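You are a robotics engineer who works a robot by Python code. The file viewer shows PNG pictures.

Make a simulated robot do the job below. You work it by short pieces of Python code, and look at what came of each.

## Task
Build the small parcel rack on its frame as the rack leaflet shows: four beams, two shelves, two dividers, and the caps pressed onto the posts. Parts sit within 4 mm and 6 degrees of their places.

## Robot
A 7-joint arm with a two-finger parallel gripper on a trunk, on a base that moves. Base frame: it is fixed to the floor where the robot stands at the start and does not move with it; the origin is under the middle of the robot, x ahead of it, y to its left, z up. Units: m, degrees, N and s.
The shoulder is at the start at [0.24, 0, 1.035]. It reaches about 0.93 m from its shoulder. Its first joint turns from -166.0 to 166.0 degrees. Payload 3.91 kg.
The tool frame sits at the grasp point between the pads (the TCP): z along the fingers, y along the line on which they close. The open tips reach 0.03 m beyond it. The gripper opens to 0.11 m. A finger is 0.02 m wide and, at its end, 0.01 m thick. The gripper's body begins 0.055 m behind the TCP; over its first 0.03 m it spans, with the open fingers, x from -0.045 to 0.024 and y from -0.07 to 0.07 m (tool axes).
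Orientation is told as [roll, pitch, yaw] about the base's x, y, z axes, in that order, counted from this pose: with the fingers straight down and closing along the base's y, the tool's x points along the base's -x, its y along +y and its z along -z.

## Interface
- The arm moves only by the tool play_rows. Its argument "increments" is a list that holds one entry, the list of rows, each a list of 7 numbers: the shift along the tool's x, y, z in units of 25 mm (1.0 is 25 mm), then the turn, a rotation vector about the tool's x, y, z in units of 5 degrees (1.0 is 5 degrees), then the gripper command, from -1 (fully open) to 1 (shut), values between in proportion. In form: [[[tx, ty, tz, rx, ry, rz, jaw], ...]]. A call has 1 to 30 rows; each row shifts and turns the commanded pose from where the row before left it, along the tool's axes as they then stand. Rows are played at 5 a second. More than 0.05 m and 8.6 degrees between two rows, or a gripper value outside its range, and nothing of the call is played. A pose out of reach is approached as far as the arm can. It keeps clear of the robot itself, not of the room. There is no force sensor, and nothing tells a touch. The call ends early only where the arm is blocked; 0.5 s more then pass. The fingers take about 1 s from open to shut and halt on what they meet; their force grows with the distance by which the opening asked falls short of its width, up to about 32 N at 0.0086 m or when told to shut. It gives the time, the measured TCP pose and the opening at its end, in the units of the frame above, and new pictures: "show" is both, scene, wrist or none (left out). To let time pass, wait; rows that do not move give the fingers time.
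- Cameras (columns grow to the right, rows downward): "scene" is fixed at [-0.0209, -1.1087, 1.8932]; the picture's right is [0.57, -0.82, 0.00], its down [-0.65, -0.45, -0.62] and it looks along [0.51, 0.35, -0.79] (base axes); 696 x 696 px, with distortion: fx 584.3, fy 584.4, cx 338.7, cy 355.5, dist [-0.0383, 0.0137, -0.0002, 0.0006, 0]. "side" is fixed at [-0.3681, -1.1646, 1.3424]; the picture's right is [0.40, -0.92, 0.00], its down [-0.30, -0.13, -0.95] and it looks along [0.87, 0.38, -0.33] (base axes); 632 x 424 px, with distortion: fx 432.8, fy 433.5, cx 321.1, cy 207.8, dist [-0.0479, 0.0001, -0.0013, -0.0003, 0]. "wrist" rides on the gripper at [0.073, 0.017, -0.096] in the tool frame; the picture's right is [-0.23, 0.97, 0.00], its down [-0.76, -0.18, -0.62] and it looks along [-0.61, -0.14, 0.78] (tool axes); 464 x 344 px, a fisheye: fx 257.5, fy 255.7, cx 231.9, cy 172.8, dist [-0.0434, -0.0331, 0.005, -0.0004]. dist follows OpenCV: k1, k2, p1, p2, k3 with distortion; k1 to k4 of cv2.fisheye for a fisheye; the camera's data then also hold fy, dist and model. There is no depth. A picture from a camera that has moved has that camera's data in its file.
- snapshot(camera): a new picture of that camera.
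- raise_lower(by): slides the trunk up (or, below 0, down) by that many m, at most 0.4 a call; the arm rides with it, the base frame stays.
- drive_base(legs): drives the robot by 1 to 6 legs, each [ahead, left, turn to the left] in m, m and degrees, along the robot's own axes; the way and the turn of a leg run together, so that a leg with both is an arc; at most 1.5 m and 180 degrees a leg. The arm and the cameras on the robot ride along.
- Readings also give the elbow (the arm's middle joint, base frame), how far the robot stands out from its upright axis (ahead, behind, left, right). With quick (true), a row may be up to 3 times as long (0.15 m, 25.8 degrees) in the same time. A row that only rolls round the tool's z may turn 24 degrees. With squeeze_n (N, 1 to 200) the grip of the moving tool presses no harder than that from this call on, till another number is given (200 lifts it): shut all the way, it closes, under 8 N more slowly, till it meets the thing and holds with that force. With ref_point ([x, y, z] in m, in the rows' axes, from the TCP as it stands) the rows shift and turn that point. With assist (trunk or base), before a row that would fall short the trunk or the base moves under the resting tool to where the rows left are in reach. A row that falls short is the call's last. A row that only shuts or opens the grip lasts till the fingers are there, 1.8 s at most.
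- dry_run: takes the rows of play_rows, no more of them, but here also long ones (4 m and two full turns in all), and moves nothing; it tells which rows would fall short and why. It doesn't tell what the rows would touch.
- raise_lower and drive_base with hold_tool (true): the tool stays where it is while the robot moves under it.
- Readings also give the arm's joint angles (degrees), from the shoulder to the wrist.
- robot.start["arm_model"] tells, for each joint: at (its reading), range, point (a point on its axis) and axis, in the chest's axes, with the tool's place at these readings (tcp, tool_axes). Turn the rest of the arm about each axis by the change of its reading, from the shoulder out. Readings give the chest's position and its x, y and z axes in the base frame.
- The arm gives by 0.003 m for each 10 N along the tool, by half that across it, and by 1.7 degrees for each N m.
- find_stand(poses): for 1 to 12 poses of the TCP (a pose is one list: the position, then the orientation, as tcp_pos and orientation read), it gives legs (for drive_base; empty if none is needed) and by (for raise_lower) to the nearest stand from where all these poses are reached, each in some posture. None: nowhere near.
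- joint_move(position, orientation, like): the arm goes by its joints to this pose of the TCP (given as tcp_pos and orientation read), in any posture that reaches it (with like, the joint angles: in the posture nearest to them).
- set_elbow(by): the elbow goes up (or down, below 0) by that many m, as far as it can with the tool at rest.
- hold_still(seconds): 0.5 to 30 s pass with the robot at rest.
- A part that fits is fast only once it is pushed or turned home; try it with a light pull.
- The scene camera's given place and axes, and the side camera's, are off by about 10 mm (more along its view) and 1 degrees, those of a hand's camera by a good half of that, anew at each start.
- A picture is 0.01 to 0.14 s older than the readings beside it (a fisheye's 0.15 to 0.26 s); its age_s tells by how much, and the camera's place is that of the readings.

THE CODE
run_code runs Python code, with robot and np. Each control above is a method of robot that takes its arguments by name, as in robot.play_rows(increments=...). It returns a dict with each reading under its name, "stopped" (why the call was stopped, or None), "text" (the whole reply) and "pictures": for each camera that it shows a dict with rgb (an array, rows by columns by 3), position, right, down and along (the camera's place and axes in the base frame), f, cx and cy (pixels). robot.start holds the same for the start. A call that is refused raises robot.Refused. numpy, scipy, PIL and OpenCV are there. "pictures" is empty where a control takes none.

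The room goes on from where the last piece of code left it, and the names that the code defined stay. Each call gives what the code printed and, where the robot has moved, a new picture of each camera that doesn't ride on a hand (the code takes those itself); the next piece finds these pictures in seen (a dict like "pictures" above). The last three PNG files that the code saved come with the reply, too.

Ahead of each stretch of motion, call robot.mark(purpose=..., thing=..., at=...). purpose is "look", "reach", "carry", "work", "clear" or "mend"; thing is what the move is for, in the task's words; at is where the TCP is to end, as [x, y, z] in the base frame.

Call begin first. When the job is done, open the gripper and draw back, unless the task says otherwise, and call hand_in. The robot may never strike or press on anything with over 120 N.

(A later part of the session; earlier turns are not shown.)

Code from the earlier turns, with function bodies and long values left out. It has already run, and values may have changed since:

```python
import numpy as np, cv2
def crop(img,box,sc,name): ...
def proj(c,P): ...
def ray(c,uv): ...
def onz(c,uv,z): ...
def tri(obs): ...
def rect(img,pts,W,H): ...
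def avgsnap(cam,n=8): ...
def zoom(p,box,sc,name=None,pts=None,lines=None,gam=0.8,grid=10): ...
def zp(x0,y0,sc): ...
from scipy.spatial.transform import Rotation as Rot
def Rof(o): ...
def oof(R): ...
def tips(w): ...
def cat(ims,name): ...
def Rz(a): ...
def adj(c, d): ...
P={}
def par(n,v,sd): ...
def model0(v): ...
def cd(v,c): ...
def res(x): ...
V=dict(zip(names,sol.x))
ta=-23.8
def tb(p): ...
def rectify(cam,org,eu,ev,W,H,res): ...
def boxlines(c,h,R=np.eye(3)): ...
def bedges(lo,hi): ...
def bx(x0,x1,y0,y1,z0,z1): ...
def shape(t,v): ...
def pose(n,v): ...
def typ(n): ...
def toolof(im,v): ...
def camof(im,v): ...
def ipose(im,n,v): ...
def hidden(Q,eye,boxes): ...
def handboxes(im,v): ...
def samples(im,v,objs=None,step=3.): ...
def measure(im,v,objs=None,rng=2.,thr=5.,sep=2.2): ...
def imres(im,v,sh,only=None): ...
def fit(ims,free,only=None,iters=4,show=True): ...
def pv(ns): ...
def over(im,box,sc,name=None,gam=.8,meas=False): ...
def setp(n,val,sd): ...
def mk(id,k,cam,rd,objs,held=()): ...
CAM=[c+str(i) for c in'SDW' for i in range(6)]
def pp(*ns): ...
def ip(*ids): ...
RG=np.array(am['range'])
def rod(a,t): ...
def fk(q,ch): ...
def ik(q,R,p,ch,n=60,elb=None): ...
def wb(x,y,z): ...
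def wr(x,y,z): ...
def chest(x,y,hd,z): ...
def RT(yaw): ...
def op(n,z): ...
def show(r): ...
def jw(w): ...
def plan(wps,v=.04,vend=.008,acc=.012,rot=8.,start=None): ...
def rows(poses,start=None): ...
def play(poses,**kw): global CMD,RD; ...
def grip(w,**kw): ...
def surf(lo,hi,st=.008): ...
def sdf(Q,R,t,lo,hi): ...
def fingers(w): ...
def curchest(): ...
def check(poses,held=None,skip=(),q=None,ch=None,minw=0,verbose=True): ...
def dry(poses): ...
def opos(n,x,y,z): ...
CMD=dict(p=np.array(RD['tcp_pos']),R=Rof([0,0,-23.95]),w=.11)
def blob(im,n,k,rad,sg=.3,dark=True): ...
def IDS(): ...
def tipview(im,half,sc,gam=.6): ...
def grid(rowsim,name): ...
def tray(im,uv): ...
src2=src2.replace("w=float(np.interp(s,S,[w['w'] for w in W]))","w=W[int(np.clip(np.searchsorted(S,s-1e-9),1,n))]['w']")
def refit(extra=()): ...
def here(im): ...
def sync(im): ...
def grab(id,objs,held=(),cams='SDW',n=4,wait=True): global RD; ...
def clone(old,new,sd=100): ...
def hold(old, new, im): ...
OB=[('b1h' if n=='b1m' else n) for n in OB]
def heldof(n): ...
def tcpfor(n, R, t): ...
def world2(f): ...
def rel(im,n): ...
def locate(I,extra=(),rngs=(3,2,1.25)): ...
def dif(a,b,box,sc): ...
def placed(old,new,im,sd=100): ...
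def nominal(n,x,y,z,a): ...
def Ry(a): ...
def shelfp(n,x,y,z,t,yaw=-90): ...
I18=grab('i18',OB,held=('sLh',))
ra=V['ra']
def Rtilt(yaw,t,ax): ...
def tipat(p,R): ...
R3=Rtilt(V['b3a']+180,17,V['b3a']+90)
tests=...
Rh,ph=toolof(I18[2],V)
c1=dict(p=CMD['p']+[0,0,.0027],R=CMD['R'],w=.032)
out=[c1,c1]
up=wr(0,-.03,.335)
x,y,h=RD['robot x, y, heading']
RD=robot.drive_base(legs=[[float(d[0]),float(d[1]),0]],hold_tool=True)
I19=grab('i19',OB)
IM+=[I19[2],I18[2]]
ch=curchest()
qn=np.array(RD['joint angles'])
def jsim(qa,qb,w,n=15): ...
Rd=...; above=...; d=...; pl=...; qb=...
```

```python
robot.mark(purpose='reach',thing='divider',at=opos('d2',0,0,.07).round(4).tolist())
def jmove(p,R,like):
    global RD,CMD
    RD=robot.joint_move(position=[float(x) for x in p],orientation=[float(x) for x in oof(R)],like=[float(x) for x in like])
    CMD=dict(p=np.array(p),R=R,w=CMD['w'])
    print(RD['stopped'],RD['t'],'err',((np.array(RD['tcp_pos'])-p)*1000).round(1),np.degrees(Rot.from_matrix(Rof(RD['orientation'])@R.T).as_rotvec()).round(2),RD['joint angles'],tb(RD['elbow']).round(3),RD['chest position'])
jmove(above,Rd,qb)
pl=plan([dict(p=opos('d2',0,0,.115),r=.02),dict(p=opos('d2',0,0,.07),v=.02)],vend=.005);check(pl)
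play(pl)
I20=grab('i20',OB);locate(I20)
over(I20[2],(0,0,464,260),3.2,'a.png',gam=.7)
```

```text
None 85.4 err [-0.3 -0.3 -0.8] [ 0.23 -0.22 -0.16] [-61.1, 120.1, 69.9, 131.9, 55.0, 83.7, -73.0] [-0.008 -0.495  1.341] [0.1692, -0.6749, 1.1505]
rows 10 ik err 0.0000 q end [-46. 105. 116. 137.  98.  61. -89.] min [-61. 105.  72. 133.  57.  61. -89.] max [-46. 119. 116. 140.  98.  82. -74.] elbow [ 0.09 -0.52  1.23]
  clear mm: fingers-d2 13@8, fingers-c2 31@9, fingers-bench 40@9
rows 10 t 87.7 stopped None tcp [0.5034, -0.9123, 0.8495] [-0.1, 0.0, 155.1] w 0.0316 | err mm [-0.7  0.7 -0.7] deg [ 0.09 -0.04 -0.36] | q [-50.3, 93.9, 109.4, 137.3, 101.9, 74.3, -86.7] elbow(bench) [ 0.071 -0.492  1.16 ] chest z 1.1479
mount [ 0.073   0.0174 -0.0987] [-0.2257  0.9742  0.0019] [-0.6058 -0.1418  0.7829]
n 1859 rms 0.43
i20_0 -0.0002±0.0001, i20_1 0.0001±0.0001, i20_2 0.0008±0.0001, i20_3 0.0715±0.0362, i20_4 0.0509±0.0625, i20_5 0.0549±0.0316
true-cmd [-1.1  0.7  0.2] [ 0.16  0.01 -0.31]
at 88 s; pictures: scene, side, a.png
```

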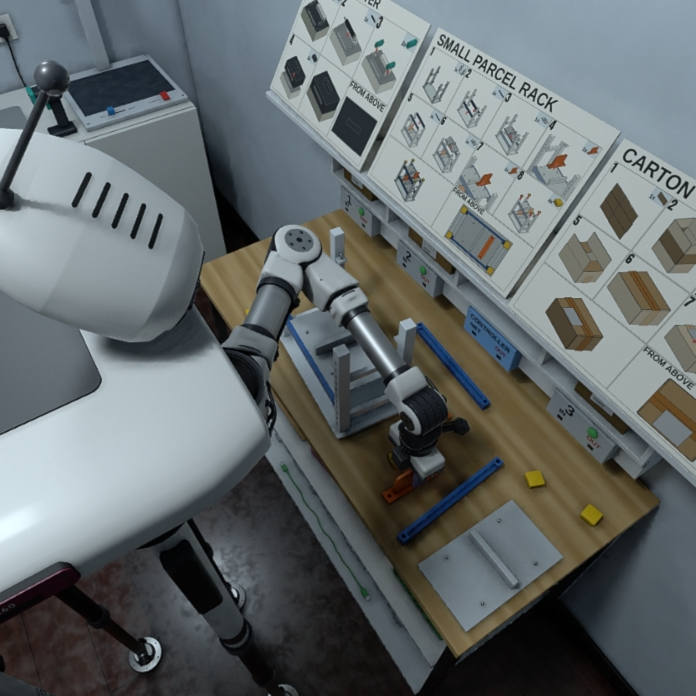

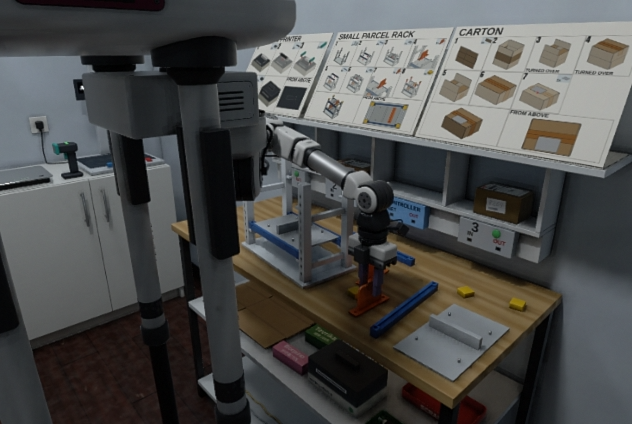

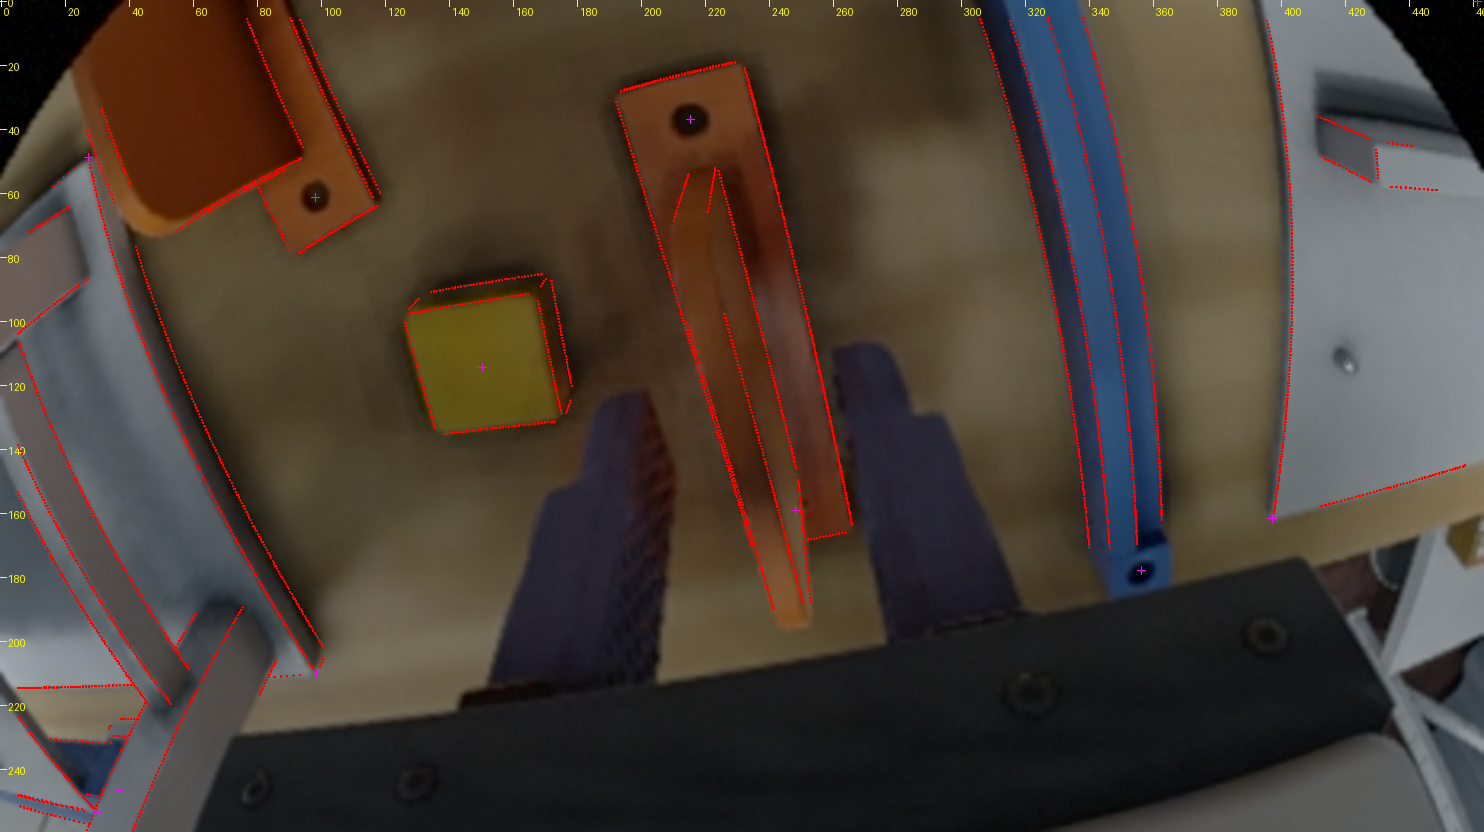

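```python
ik0=ik
def iks(q,R,p,ch):
    q,e,pt=ik0(q,R,p,ch)
    for it in range(3):
        lo=RG[:,0]+13;hi=RG[:,1]-13;g=np.clip(q,lo,hi)-q
        if np.abs(g).max()<.2:break
        Rc,pc,ax,pt=fk(q,ch);J=np.r_[np.cross(ax,pc-pt).T,.3*ax.T];nv=np.linalg.svd(J)[2][-1]
        act=np.abs(g)>0;st=np.clip((nv@g)/max((nv[act]**2).sum(),.1)*.5,-3,3)
        q,e,pt=ik0(np.clip(q+nv*st,RG[:,0],RG[:,1]),R,p,ch)
    return q,e,pt
import inspect
src3=src2[src2.index('def check('):src2.index('def dry(')].replace('=ik(','=iks(');exec(src3)
check(pl,q=qb);check([CMD])
blob(I20[2],'d2','h+',8,.25);blob(I20[2],'d1','h-',7,.4)
IM+=[I20[2]];refit();measure(I20[2],V,rng=1.25);refit();pv(['dl','dw','dh','wl','wt','wh','spw','cw','ch']+pp('d2','d1','c2','b4','sR'))
grip(0)
OB[OB.index('d2')]='d2h'
I21=grab('i21',OB,held=('d2h',));hold('d2','d2h',I21[2]);blob(I21[2],'d2h','h+',8,.25);locate(I21,pp('d2h'))
over(I21[2],(130,0,330,220),5,'a.png',gam=.7)
```

```text
rows 10 ik err 0.0000 q end [-49.  98. 111. 137. 100.  70. -87.] min [-58.  98.  70. 133.  60.  70. -87.] max [-49. 113. 111. 140. 100.  88. -77.] elbow [ 0.08 -0.5   1.18]
  clear mm: fingers-d2 13@8, forearm-r 21@9, fingers-c2 31@9, fingers-bench 40@9
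rows 1 ik err 0.0000 q end [-51.  94. 109. 137. 102.  74. -87.] min [-51.  94. 109. 137. 102.  74. -87.] max [-51.  94. 109. 137. 102.  74. -87.] elbow [ 0.07 -0.49  1.16]
  clear mm: forearm-r 10@0, fingers-d2 13@0, fingers-c2 31@0, fingers-bench 40@0
i20 W d2 h+ [215.25  37.19] moved [0.1  0.27]
i20 W d1 h- [98.24 61.12] moved [ 0.02 -0.07]
n 10904 rms 0.39
n 10897 rms 0.39
dl 0.0599±0.0003, dw 0.0131±0.0001, dh 0.0043±0.0002, wl 0.0395±0.0002, wt 0.0028±0.0001, wh 0.0640±0.0003, spw 0.0500±0.0002, cw 0.0156±0.0001, ch 0.0134±0.0001, d2x 0.5041±0.0005, d2y -0.9130±0.0005, d2a -24.4846±0.1361, d1x 0.6441±0.0005, d1y -0.8777±0.0004, d1a -18.7764±0.2015, c2x 0.5384±0.0005, c2y -0.8653±0.0004, c2a -33.4867±0.6270, b4x 0.5177±0.0006, b4y -1.0008±0.0005, b4a -18.3283±0.0795, sRx 0.4502±0.0007, sRy -1.1176±0.0006, sRa -22.8981±0.0830
rows 1 t 89.2 stopped None tcp [0.5032, -0.9123, 0.8496] [-0.1, 0.1, 155.1] w 0.005 | err mm [-0.9  0.7 -0.6] deg [ 0.05 -0.13 -0.36] | q [-50.3, 93.9, 109.4, 137.3, 101.9, 74.2, -86.8] elbow(bench) [ 0.071 -0.492  1.16 ] chest z 1.1479
mount [ 0.073   0.0175 -0.0987] [-0.2258  0.9741  0.0018] [-0.6057 -0.1418  0.783 ]
i21 W d2h h+ [215.37  37.37] moved [ 0.18 -0.04]
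n 1814 rms 0.41
i21_0 -0.0000±0.0001, i21_1 -0.0001±0.0001, i21_2 0.0007±0.0001, i21_3 0.0521±0.0369, i21_4 0.0002±0.0636, i21_5 0.0547±0.0320, d2hx -0.0009±0.0003, d2hy 0.0001±0.0004, d2ha -179.8752±0.3896, d2hz -0.0709±0.0011, d2hr -0.4010±0.2871, d2hp 0.2196±0.9914
true-cmd [-1.   0.6  0.1] [ 0.14 -0.04 -0.31]
at 90 s; pictures: scene, side, a.png
```

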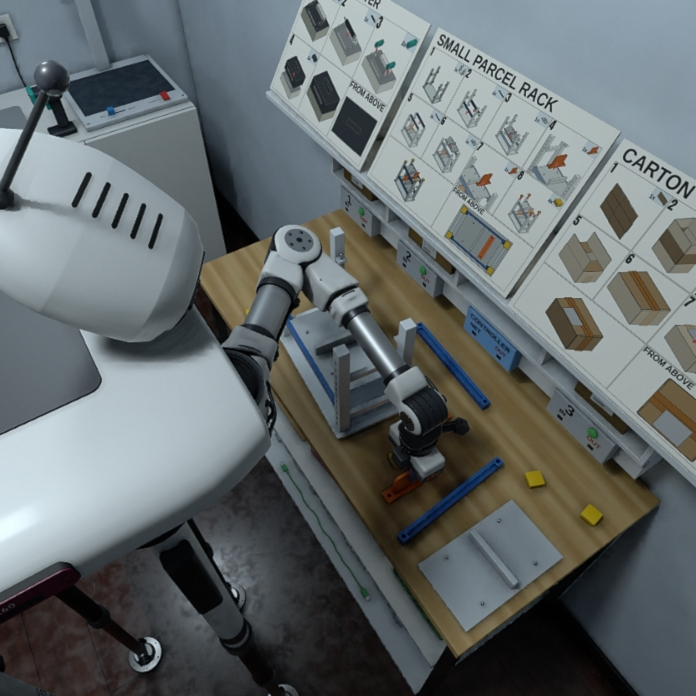

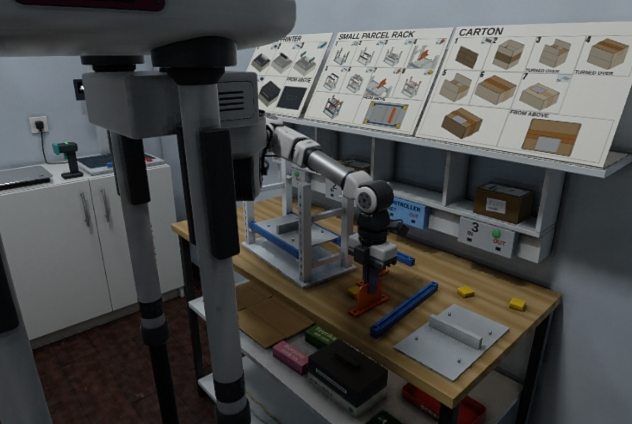

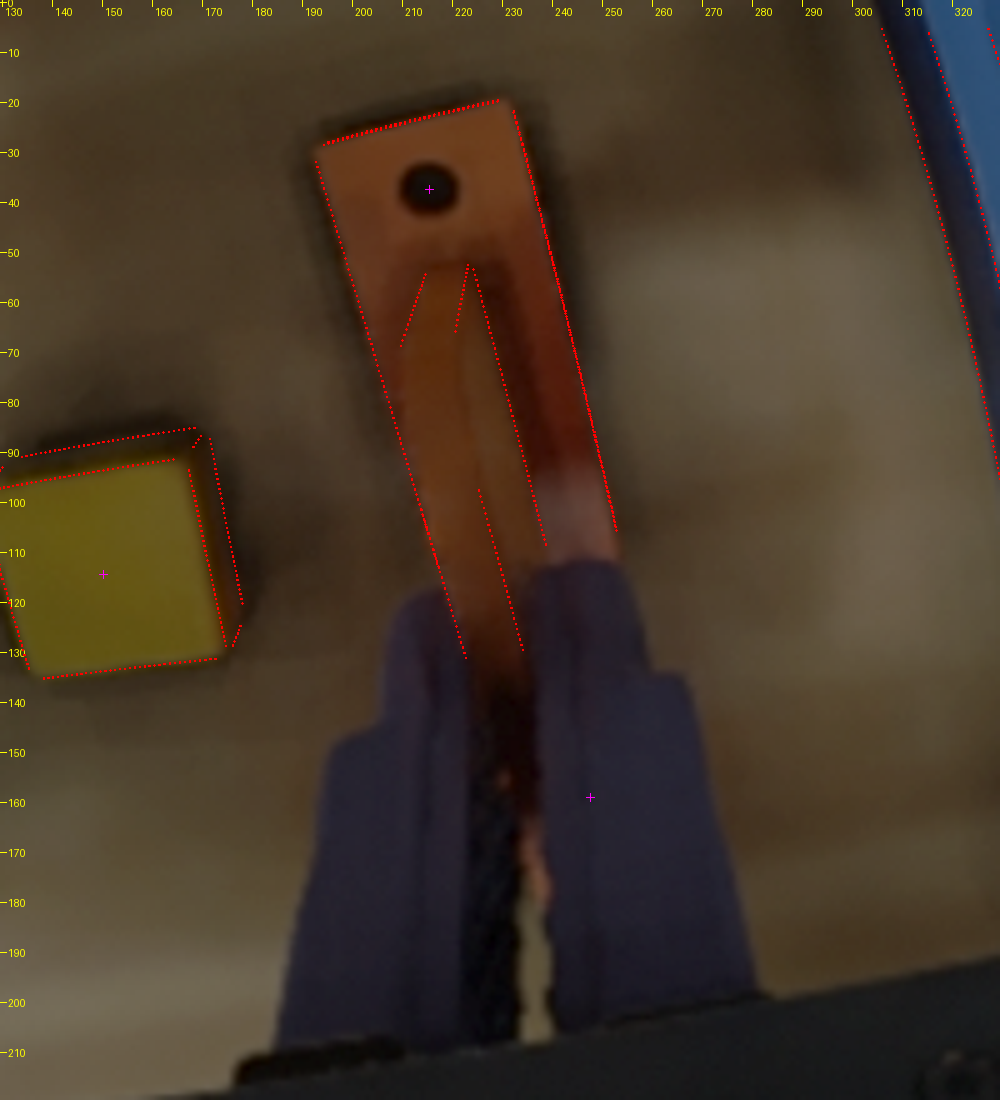

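```python
setp('d2hz',-.0702,.0004);setp('d2hp',0,.3);setp('d2hr',0,.3);setp('d2hy',0,.0004);setp('d2ha',180,.3);fit(I21,pp('d2h')+ip('i21'));pv(pp('d2h'))
def divp(n,sh,side,z):
    R,t=pose(sh,V);Rr=Rz(V['ra']);yaw=Rot.from_matrix(R).as_euler('xyz',degrees=True)[2]
    sx=np.sign((R[:,0]@Rr[:,1])*side)
    c=R@[sx*V['spl'],0,0]+t
    return dict(tcpfor(n,Rz(V['ra']+((yaw-V['ra']+45)%90-45)),c+[0,0,z]),w=0)
pre=divp('d2h','sLp',1,.021)
pl=plan([dict(p=CMD['p']+[0,0,.12],r=.05),dict(p=wb(.14,-.80,1.15),r=.07,R=pre['R']),dict(p=wr(0,.06,.375),r=.08),dict(p=pre['p']+[0,0,.06],r=.02),dict(pre,v=.025)],vend=.005);q=check(pl,held=heldof('d2h'),minw=.005)
robot.mark(purpose='carry',thing='lower divider',at=divp('d2h','sLp',1,.004)['p'].round(4).tolist())
play(pl)
I22=grab('i22',OB,held=('d2h',));locate(I22,pp('d2h'));rel(I22[0],'d2h')
over(I22[2],(0,0,464,260),3.2,'a.png',gam=.7)
cat([over(I22[0],(270,270,400,400),6),over(I22[1],(240,190,335,275),8)],'b.png')
```

```text
n 1814 rms 0.42
d2hx -0.0010±0.0002, d2hy 0.0000±0.0002, d2ha 179.9950±0.1999, d2hz -0.0703±0.0004, d2hr -0.1761±0.1973, d2hp 0.0059±0.2901
rows 24 ik err 0.0000 q end [-97.  92.  90. 112.  88.  89.  -9.] min [-97.  92.  61. 107.  59.  75. -86.] max [-51. 109. 107. 140.  99. 102.  -8.] elbow [-0.19 -0.39  1.16]
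  clear mm: held-sLp 16@23, held-bench 16@0, held-b1p 19@23, held-b2p 20@23, forearm-r 22@0, body-r 25@21, held-c2 27@0, held-r 28@11
rows 24 t 94.9 stopped None tcp [0.6981, -0.574, 0.9559] [-0.4, 0.1, 150.9] w 0.005 | err mm [-2.2 -0.3  0.4] deg [ 0.15 -0.19  0.17] | q [-97.3, 93.6, 91.8, 112.4, 87.6, 87.0, -9.4] elbow(bench) [-0.193 -0.389  1.176] chest z 1.1547
mount [ 0.0729  0.0154 -0.0969] [-0.2273  0.9739 -0.0017] [-0.6065 -0.1402  0.7826]
n 2255 rms 0.42
i22_0 0.0005±0.0001, i22_1 -0.0002±0.0001, i22_2 -0.0006±0.0001, i22_3 -0.0130±0.0322, i22_4 0.0256±0.0391, i22_5 0.0209±0.0274, d2hx -0.0010±0.0003, d2hy 0.0001±0.0002, d2ha 179.9731±0.2163, d2hz -0.0701±0.0003, d2hr -0.0355±0.1372, d2hp -0.0001±0.2772
true-cmd [-1.6 -0.3  0.2] [ 0.05 -0.12  0.19]
d2h in rack frame mm [ -1.7  63.2 105.4] rpy [ 0.24 -0.08  0.14]
at 95 s; pictures: scene, side, a.png, b.png
```

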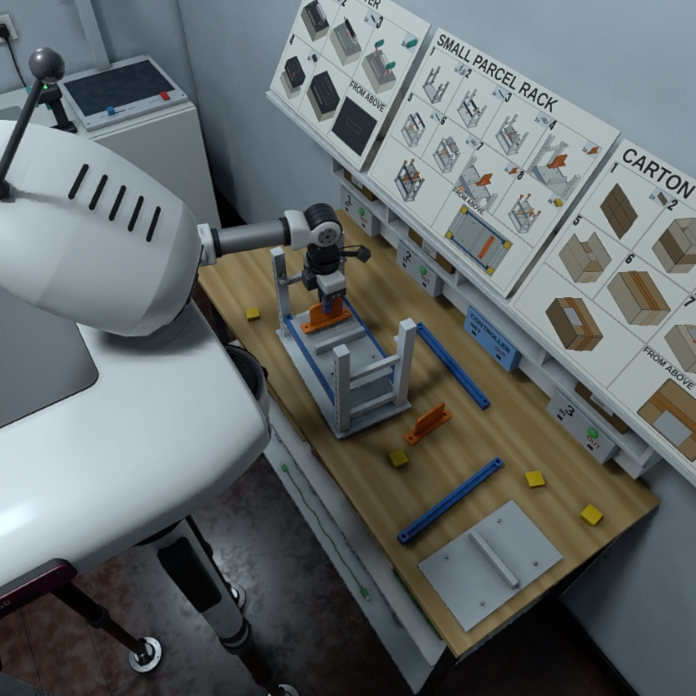

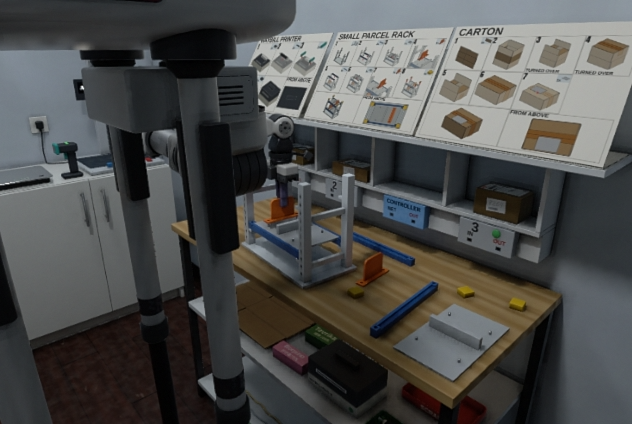

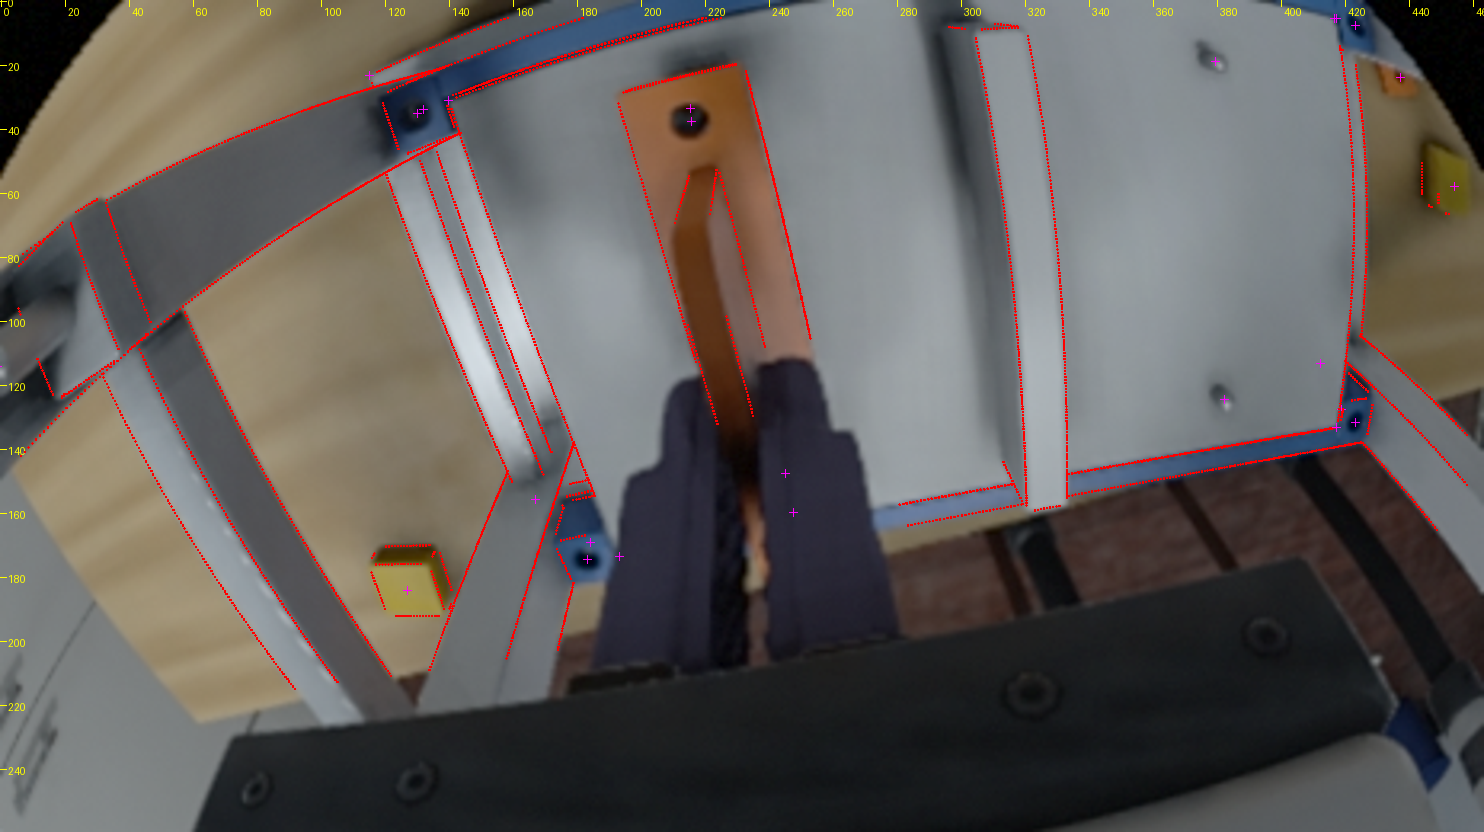

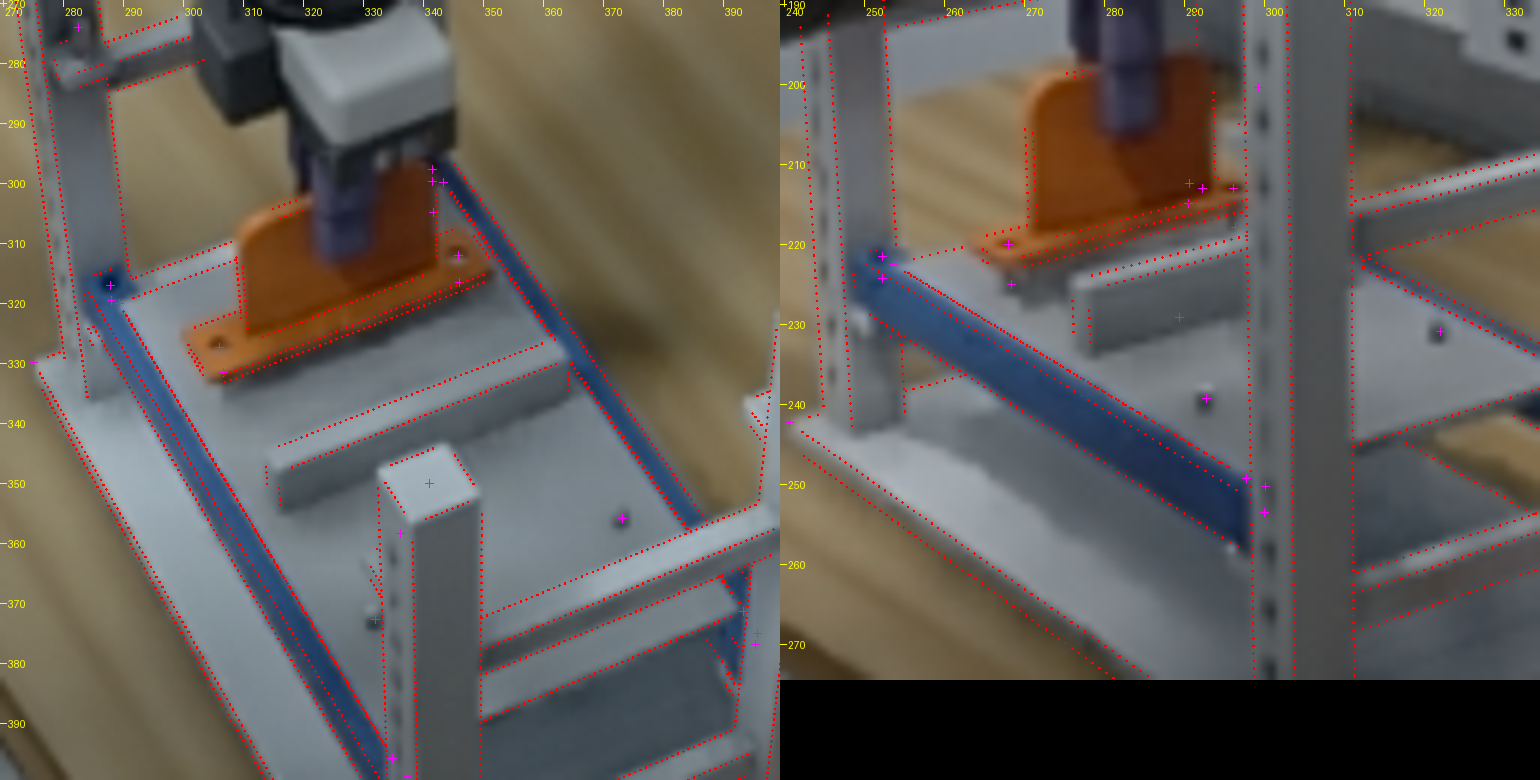

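```python
I22[2]['skip']=['c2','d1'];[I22[2]['m'].pop(k,None) for k in('c2','d1')]
IM+=[I22[2]];refit();rel(I22[0],'sLp');rel(I22[0],'d2h')
sync(I22[2])
pl=[divp('d2h','sLp',1,z) for z in(.0195,.017,.0135,.010,.0065,.0035,.0015)]
play(pl)
I23=grab('i23',OB,held=('d2h',));locate(I23,pp('d2h'));rel(I23[0],'d2h')
over(I23[2],(0,0,464,260),3.2,'a.png',gam=.7)
cat([zoom(I23[0]['cam'],(270,270,400,400),6),zoom(I23[1]['cam'],(240,190,335,275),8)],'b.png')
```

```text
n 11647 rms 0.39
sLp in rack frame mm [-0.9 -0.7 83.8] rpy [-5.000e-02  9.000e-02 -8.999e+01]
d2h in rack frame mm [ -1.8  63.2 105.2] rpy [ 0.2  -0.08  0.22]
sync [-1.7 -0.4  0.1] [ 0.07 -0.1   0.19]
rows 7 t 97.0 stopped None tcp [0.7006, -0.5733, 0.9401] [0.0, 0.1, 150.5] w 0.005 | err mm [0.5 0.1 4.2] deg [-0.13 -0.06 -0.21] | q [-96.9, 92.4, 93.4, 111.8, 89.0, 85.9, -8.7] elbow(bench) [-0.193 -0.388  1.17 ] chest z 1.1563
mount [ 0.0714  0.0164 -0.0968] [-2.251e-01  9.744e-01  4.000e-04] [-0.6068 -0.1405  0.7824]
n 2222 rms 0.4
i23_0 -0.0001±0.0001, i23_1 0.0001±0.0001, i23_2 -0.0001±0.0001, i23_3 0.0172±0.0312, i23_4 0.0671±0.0318, i23_5 0.0973±0.0260, d2hx -0.0010±0.0003, d2hy 0.0001±0.0001, d2ha 180.0144±0.2088, d2hz -0.0699±0.0003, d2hr -0.0381±0.1321, d2hp -0.0096±0.2515
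true-cmd [0.4 0.2 4.1] [-0.03 -0.04 -0.11]
d2h in rack frame mm [-0.6 64.8 89.8] rpy [ 0.04 -0.04 -0.15]
at 98 s; pictures: scene, side, a.png, b.png
```

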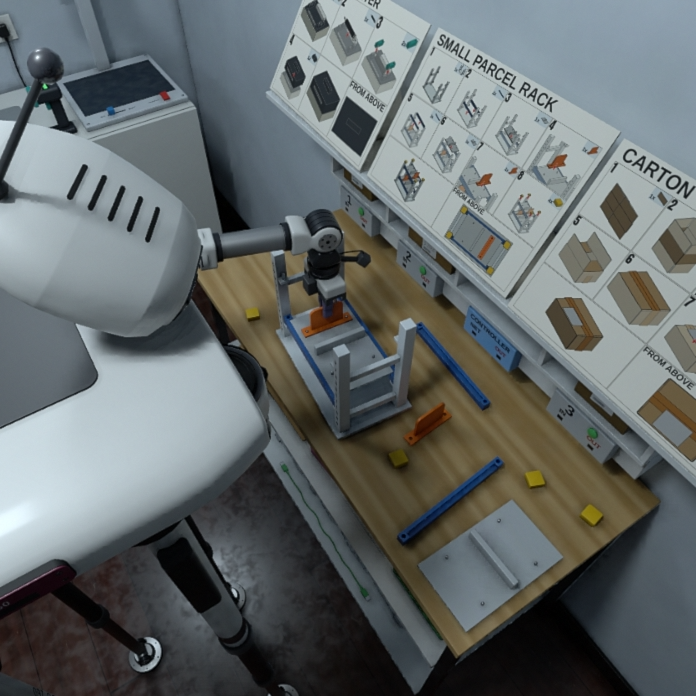

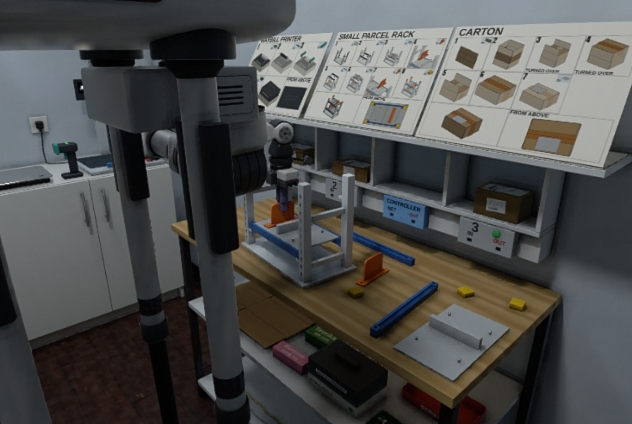

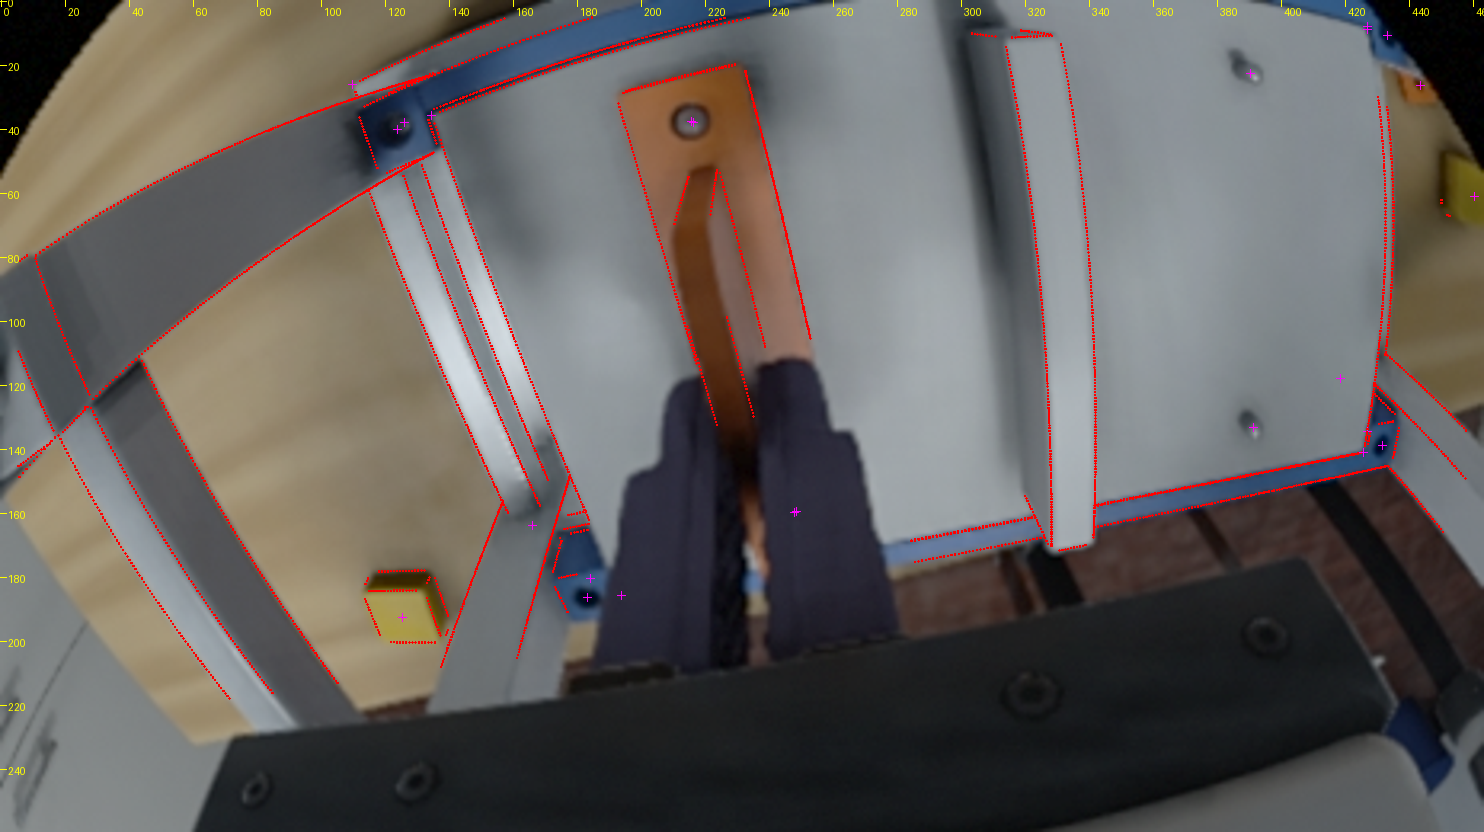

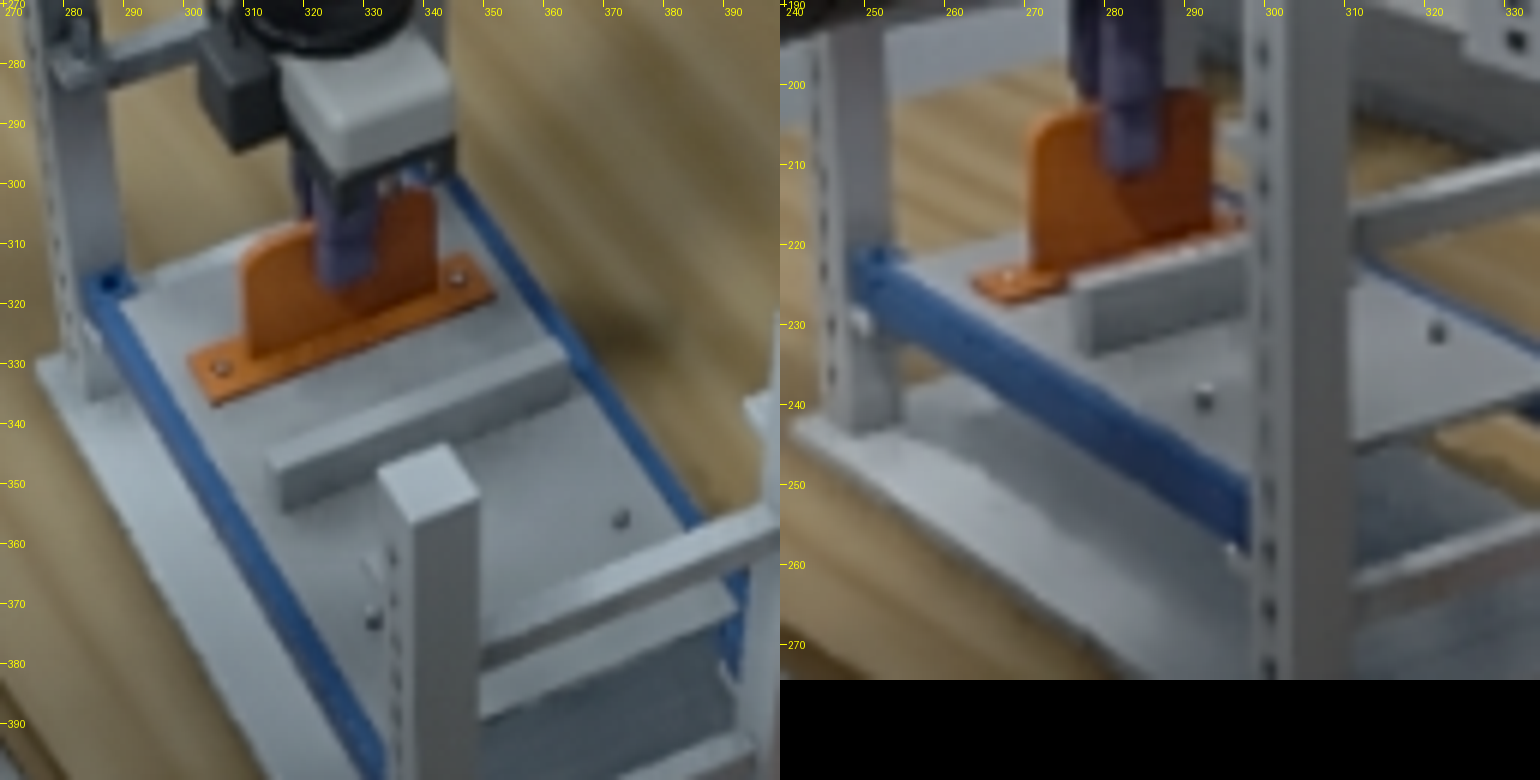

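```python
placed('d2h','d2p',I23[2])
Rh,ph=toolof(I23[2],V)
c1=dict(p=CMD['p']+[0,0,.004],R=CMD['R'],w=.034);out=[c1,c1]
y3=V['b3a']+180
def R3t(t): return Rtilt(y3,t,y3-90)
def b3pose(t,dy,h,dx=0,back=0):
    R=R3t(t);return dict(p=opos('b3',dx,dy,h)-R[:,2]*(.03+back),R=R)
print(oof(R3t(18)),tb(b3pose(18,0,.0105)['p']))
plA=out+plan([dict(p=ph+[0,0,.05],v=.025)],start=c1,vend=.015);q=check(plA)
plB=plan([dict(p=wb(.185,-.50,.995),R=RT(100),r=.03),dict(p=wb(.235,-.53,.95),R=R3t(8),r=.03),dict(p=wb(.30,-.535,.895),R=R3t(18),r=.03,v=.03),dict(p=wb(.345,-.565,.86),R=R3t(18),v=.03)],start=plA[-1],rot=8.4);q=check(plB,q=q)
plC=plan([dict(b3pose(18,0,.0105,back=.028),r=.012,v=.025),dict(b3pose(18,0,.0105),v=.01)],start=plB[-1],vend=.005);q=check(plC,q=q)
plD=[dict(b3pose(t,dy,h),w=.034) for t,dy,h in((16,-.005,.0095),(12.5,-.012,.008),(8.5,-.02,.0062),(4,-.028,.0046),(0,-.035,.0035))];q=check(plD,q=q,skip=['b3'])
dry(plA+plB+plC+plD)
```

```text
[-18.           0.          63.04957773] [ 0.3709154  -0.64056057  0.81926091]
rows 5 ik err 0.0000 q end [-97.  96.  88. 112.  84.  89.  -9.] min [-97.  93.  88. 112.  84.  86.  -9.] max [-97.  96.  93. 112.  89.  89.  -9.] elbow [-0.19 -0.39  1.19]
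  clear mm: fingers-d2p 14@0, body-r 19@0, fingers-sLp 35@0
rows 17 ik err 0.0000 q end [-73.  80.  97. 102. 109.  69.  63.] min [-97.  80.  87. 102.  84.  69.  -6.] max [-73.  96.  97. 116. 109.  91.  65.] elbow [-0.05 -0.42  1.09]
  clear mm: body-r 5@13, fingers-sLp 15@11, fingers-b2p 23@12, fingers-d2p 27@1, body-box 35@16, forearm-ledge 38@14, wrist-ledge 38@14, body-sLp 38@14, fingers-b3 39@16
rows 7 ik err 0.0000 q end [-64.  77. 100.  99. 115.  68.  54.] min [-72.  77.  97.  99. 110.  68.  53.] max [-64.  80. 100. 102. 115.  70.  60.] elbow [ 0.   -0.45  1.07]
  clear mm: fingers-bench 2@6, fingers-b3 5@5, body-box 6@6, forearm-r 9@6, fingers-box 25@5, body-cubby 30@5, wrist-r 31@3, wrist-box 37@6, body-duct 40@6, body-r 40@0
rows 5 ik err 0.0000 q end [-58.  79.  99.  91. 101.  81.  59.] min [-63.  77.  99.  91. 101.  70.  54.] max [-58.  79.  99.  98. 114.  81.  59.] elbow [ 0.03 -0.47  1.08]
  clear mm: fingers-bench 2@0, body-box 8@0, forearm-r 11@0, wrist-box 26@4, fingers-box 28@0, forearm-cubby 31@4, wrist-cubby 31@4, body-cubby 32@0
dry: every row is in reach
at 98 s; pictures: scene, side
```

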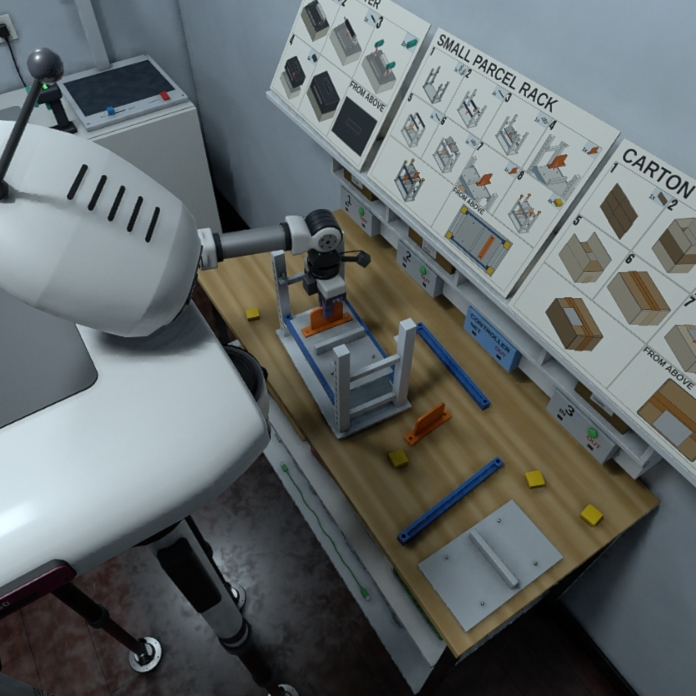

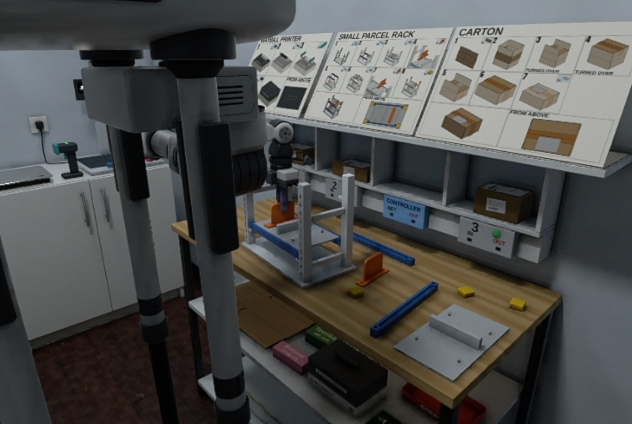

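```python
plB=plan([dict(p=wb(.185,-.49,.995),R=RT(100),r=.03),dict(p=wb(.24,-.505,.95),R=R3t(8),r=.03),dict(p=wb(.315,-.51,.89),R=R3t(18),r=.03,v=.03),dict(p=wb(.35,-.56,.858),R=R3t(18),v=.03)],start=plA[-1],rot=8.4)
q=check(plA,verbose=False);q=check(plB,q=q)
plC=plan([dict(b3pose(18,0,.0105,dx=-.02,back=.028),r=.012,v=.025),dict(b3pose(18,0,.0105,dx=-.02),v=.01)],start=plB[-1],vend=.005);q=check(plC,q=q)
robot.mark(purpose='clear',thing='lower divider',at=plA[-1]['p'].round(4).tolist());play(plA)
robot.mark(purpose='reach',thing='rear-right beam',at=plC[-1]['p'].round(4).tolist());play(plB)
I24=grab('i24',OB);locate(I24)
over(I24[2],(0,0,464,260),3.2,'a.png',gam=.7)
zoom(I24[0]['cam'],(290,200,520,430),5,'b.png')
```

```text
rows 18 ik err 0.0000 q end [-73.  80.  97. 100. 109.  69.  64.] min [-97.  80.  87. 100.  84.  69.  -6.] max [-73.  96.  97. 114. 109.  91.  69.] elbow [-0.05 -0.42  1.09]
  clear mm: fingers-sLp 15@11, fingers-b2p 24@12, body-r 25@15, fingers-d2p 27@1, body-box 28@17, body-d2p 31@13, forearm-ledge 32@14, wrist-ledge 32@14, fingers-b3 35@17, body-cubby 38@17
rows 6 ik err 0.0000 q end [-65.  77.  99.  98. 115.  68.  57.] min [-71.  77.  97.  98. 110.  68.  56.] max [-65.  79.  99. 101. 115.  70.  61.] elbow [-0.01 -0.45  1.07]
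  clear mm: fingers-bench 2@5, fingers-b3 6@4, body-box 6@5, forearm-r 21@5, fingers-box 24@4, body-cubby 29@4, wrist-box 36@5, body-duct 39@5, wrist-r 40@2
rows 5 t 98.9 stopped None tcp [0.7017, -0.573, 0.989] [-0.1, 0.1, 150.5] w 0.034 | err mm [ 1.2  0.2 -1. ] deg [-0.05 -0.11 -0.21] | q [-97.0, 96.1, 88.5, 111.3, 83.9, 89.1, -8.4] elbow(bench) [-0.192 -0.388  1.196] chest z 1.156
rows 18 t 103.0 stopped None tcp [0.8246, -0.7542, 0.8559] [-17.8, -0.2, 62.8] w 0.034 | err mm [ 1.3  0.4 -2.1] deg [ 0.27  0.09 -0.25] | q [-72.8, 79.9, 96.5, 99.6, 108.9, 69.3, 64.1] elbow(bench) [-0.044 -0.42   1.089] chest z 1.1536
mount [ 0.0725  0.0172 -0.0981] [-2.246e-01  9.744e-01 -2.000e-04] [-0.6065 -0.1396  0.7827]
n 1754 rms 0.38
i24_0 -0.0002±0.0003, i24_1 -0.0002±0.0002, i24_2 -0.0001±0.0002, i24_3 -0.0352±0.1109, i24_4 -0.0087±0.1127, i24_5 0.0068±0.0867
true-cmd [ 1.1  0.  -1.7] [ 0.19 -0.01 -0.24]
at 103 s; pictures: scene, side, a.png, b.png
```

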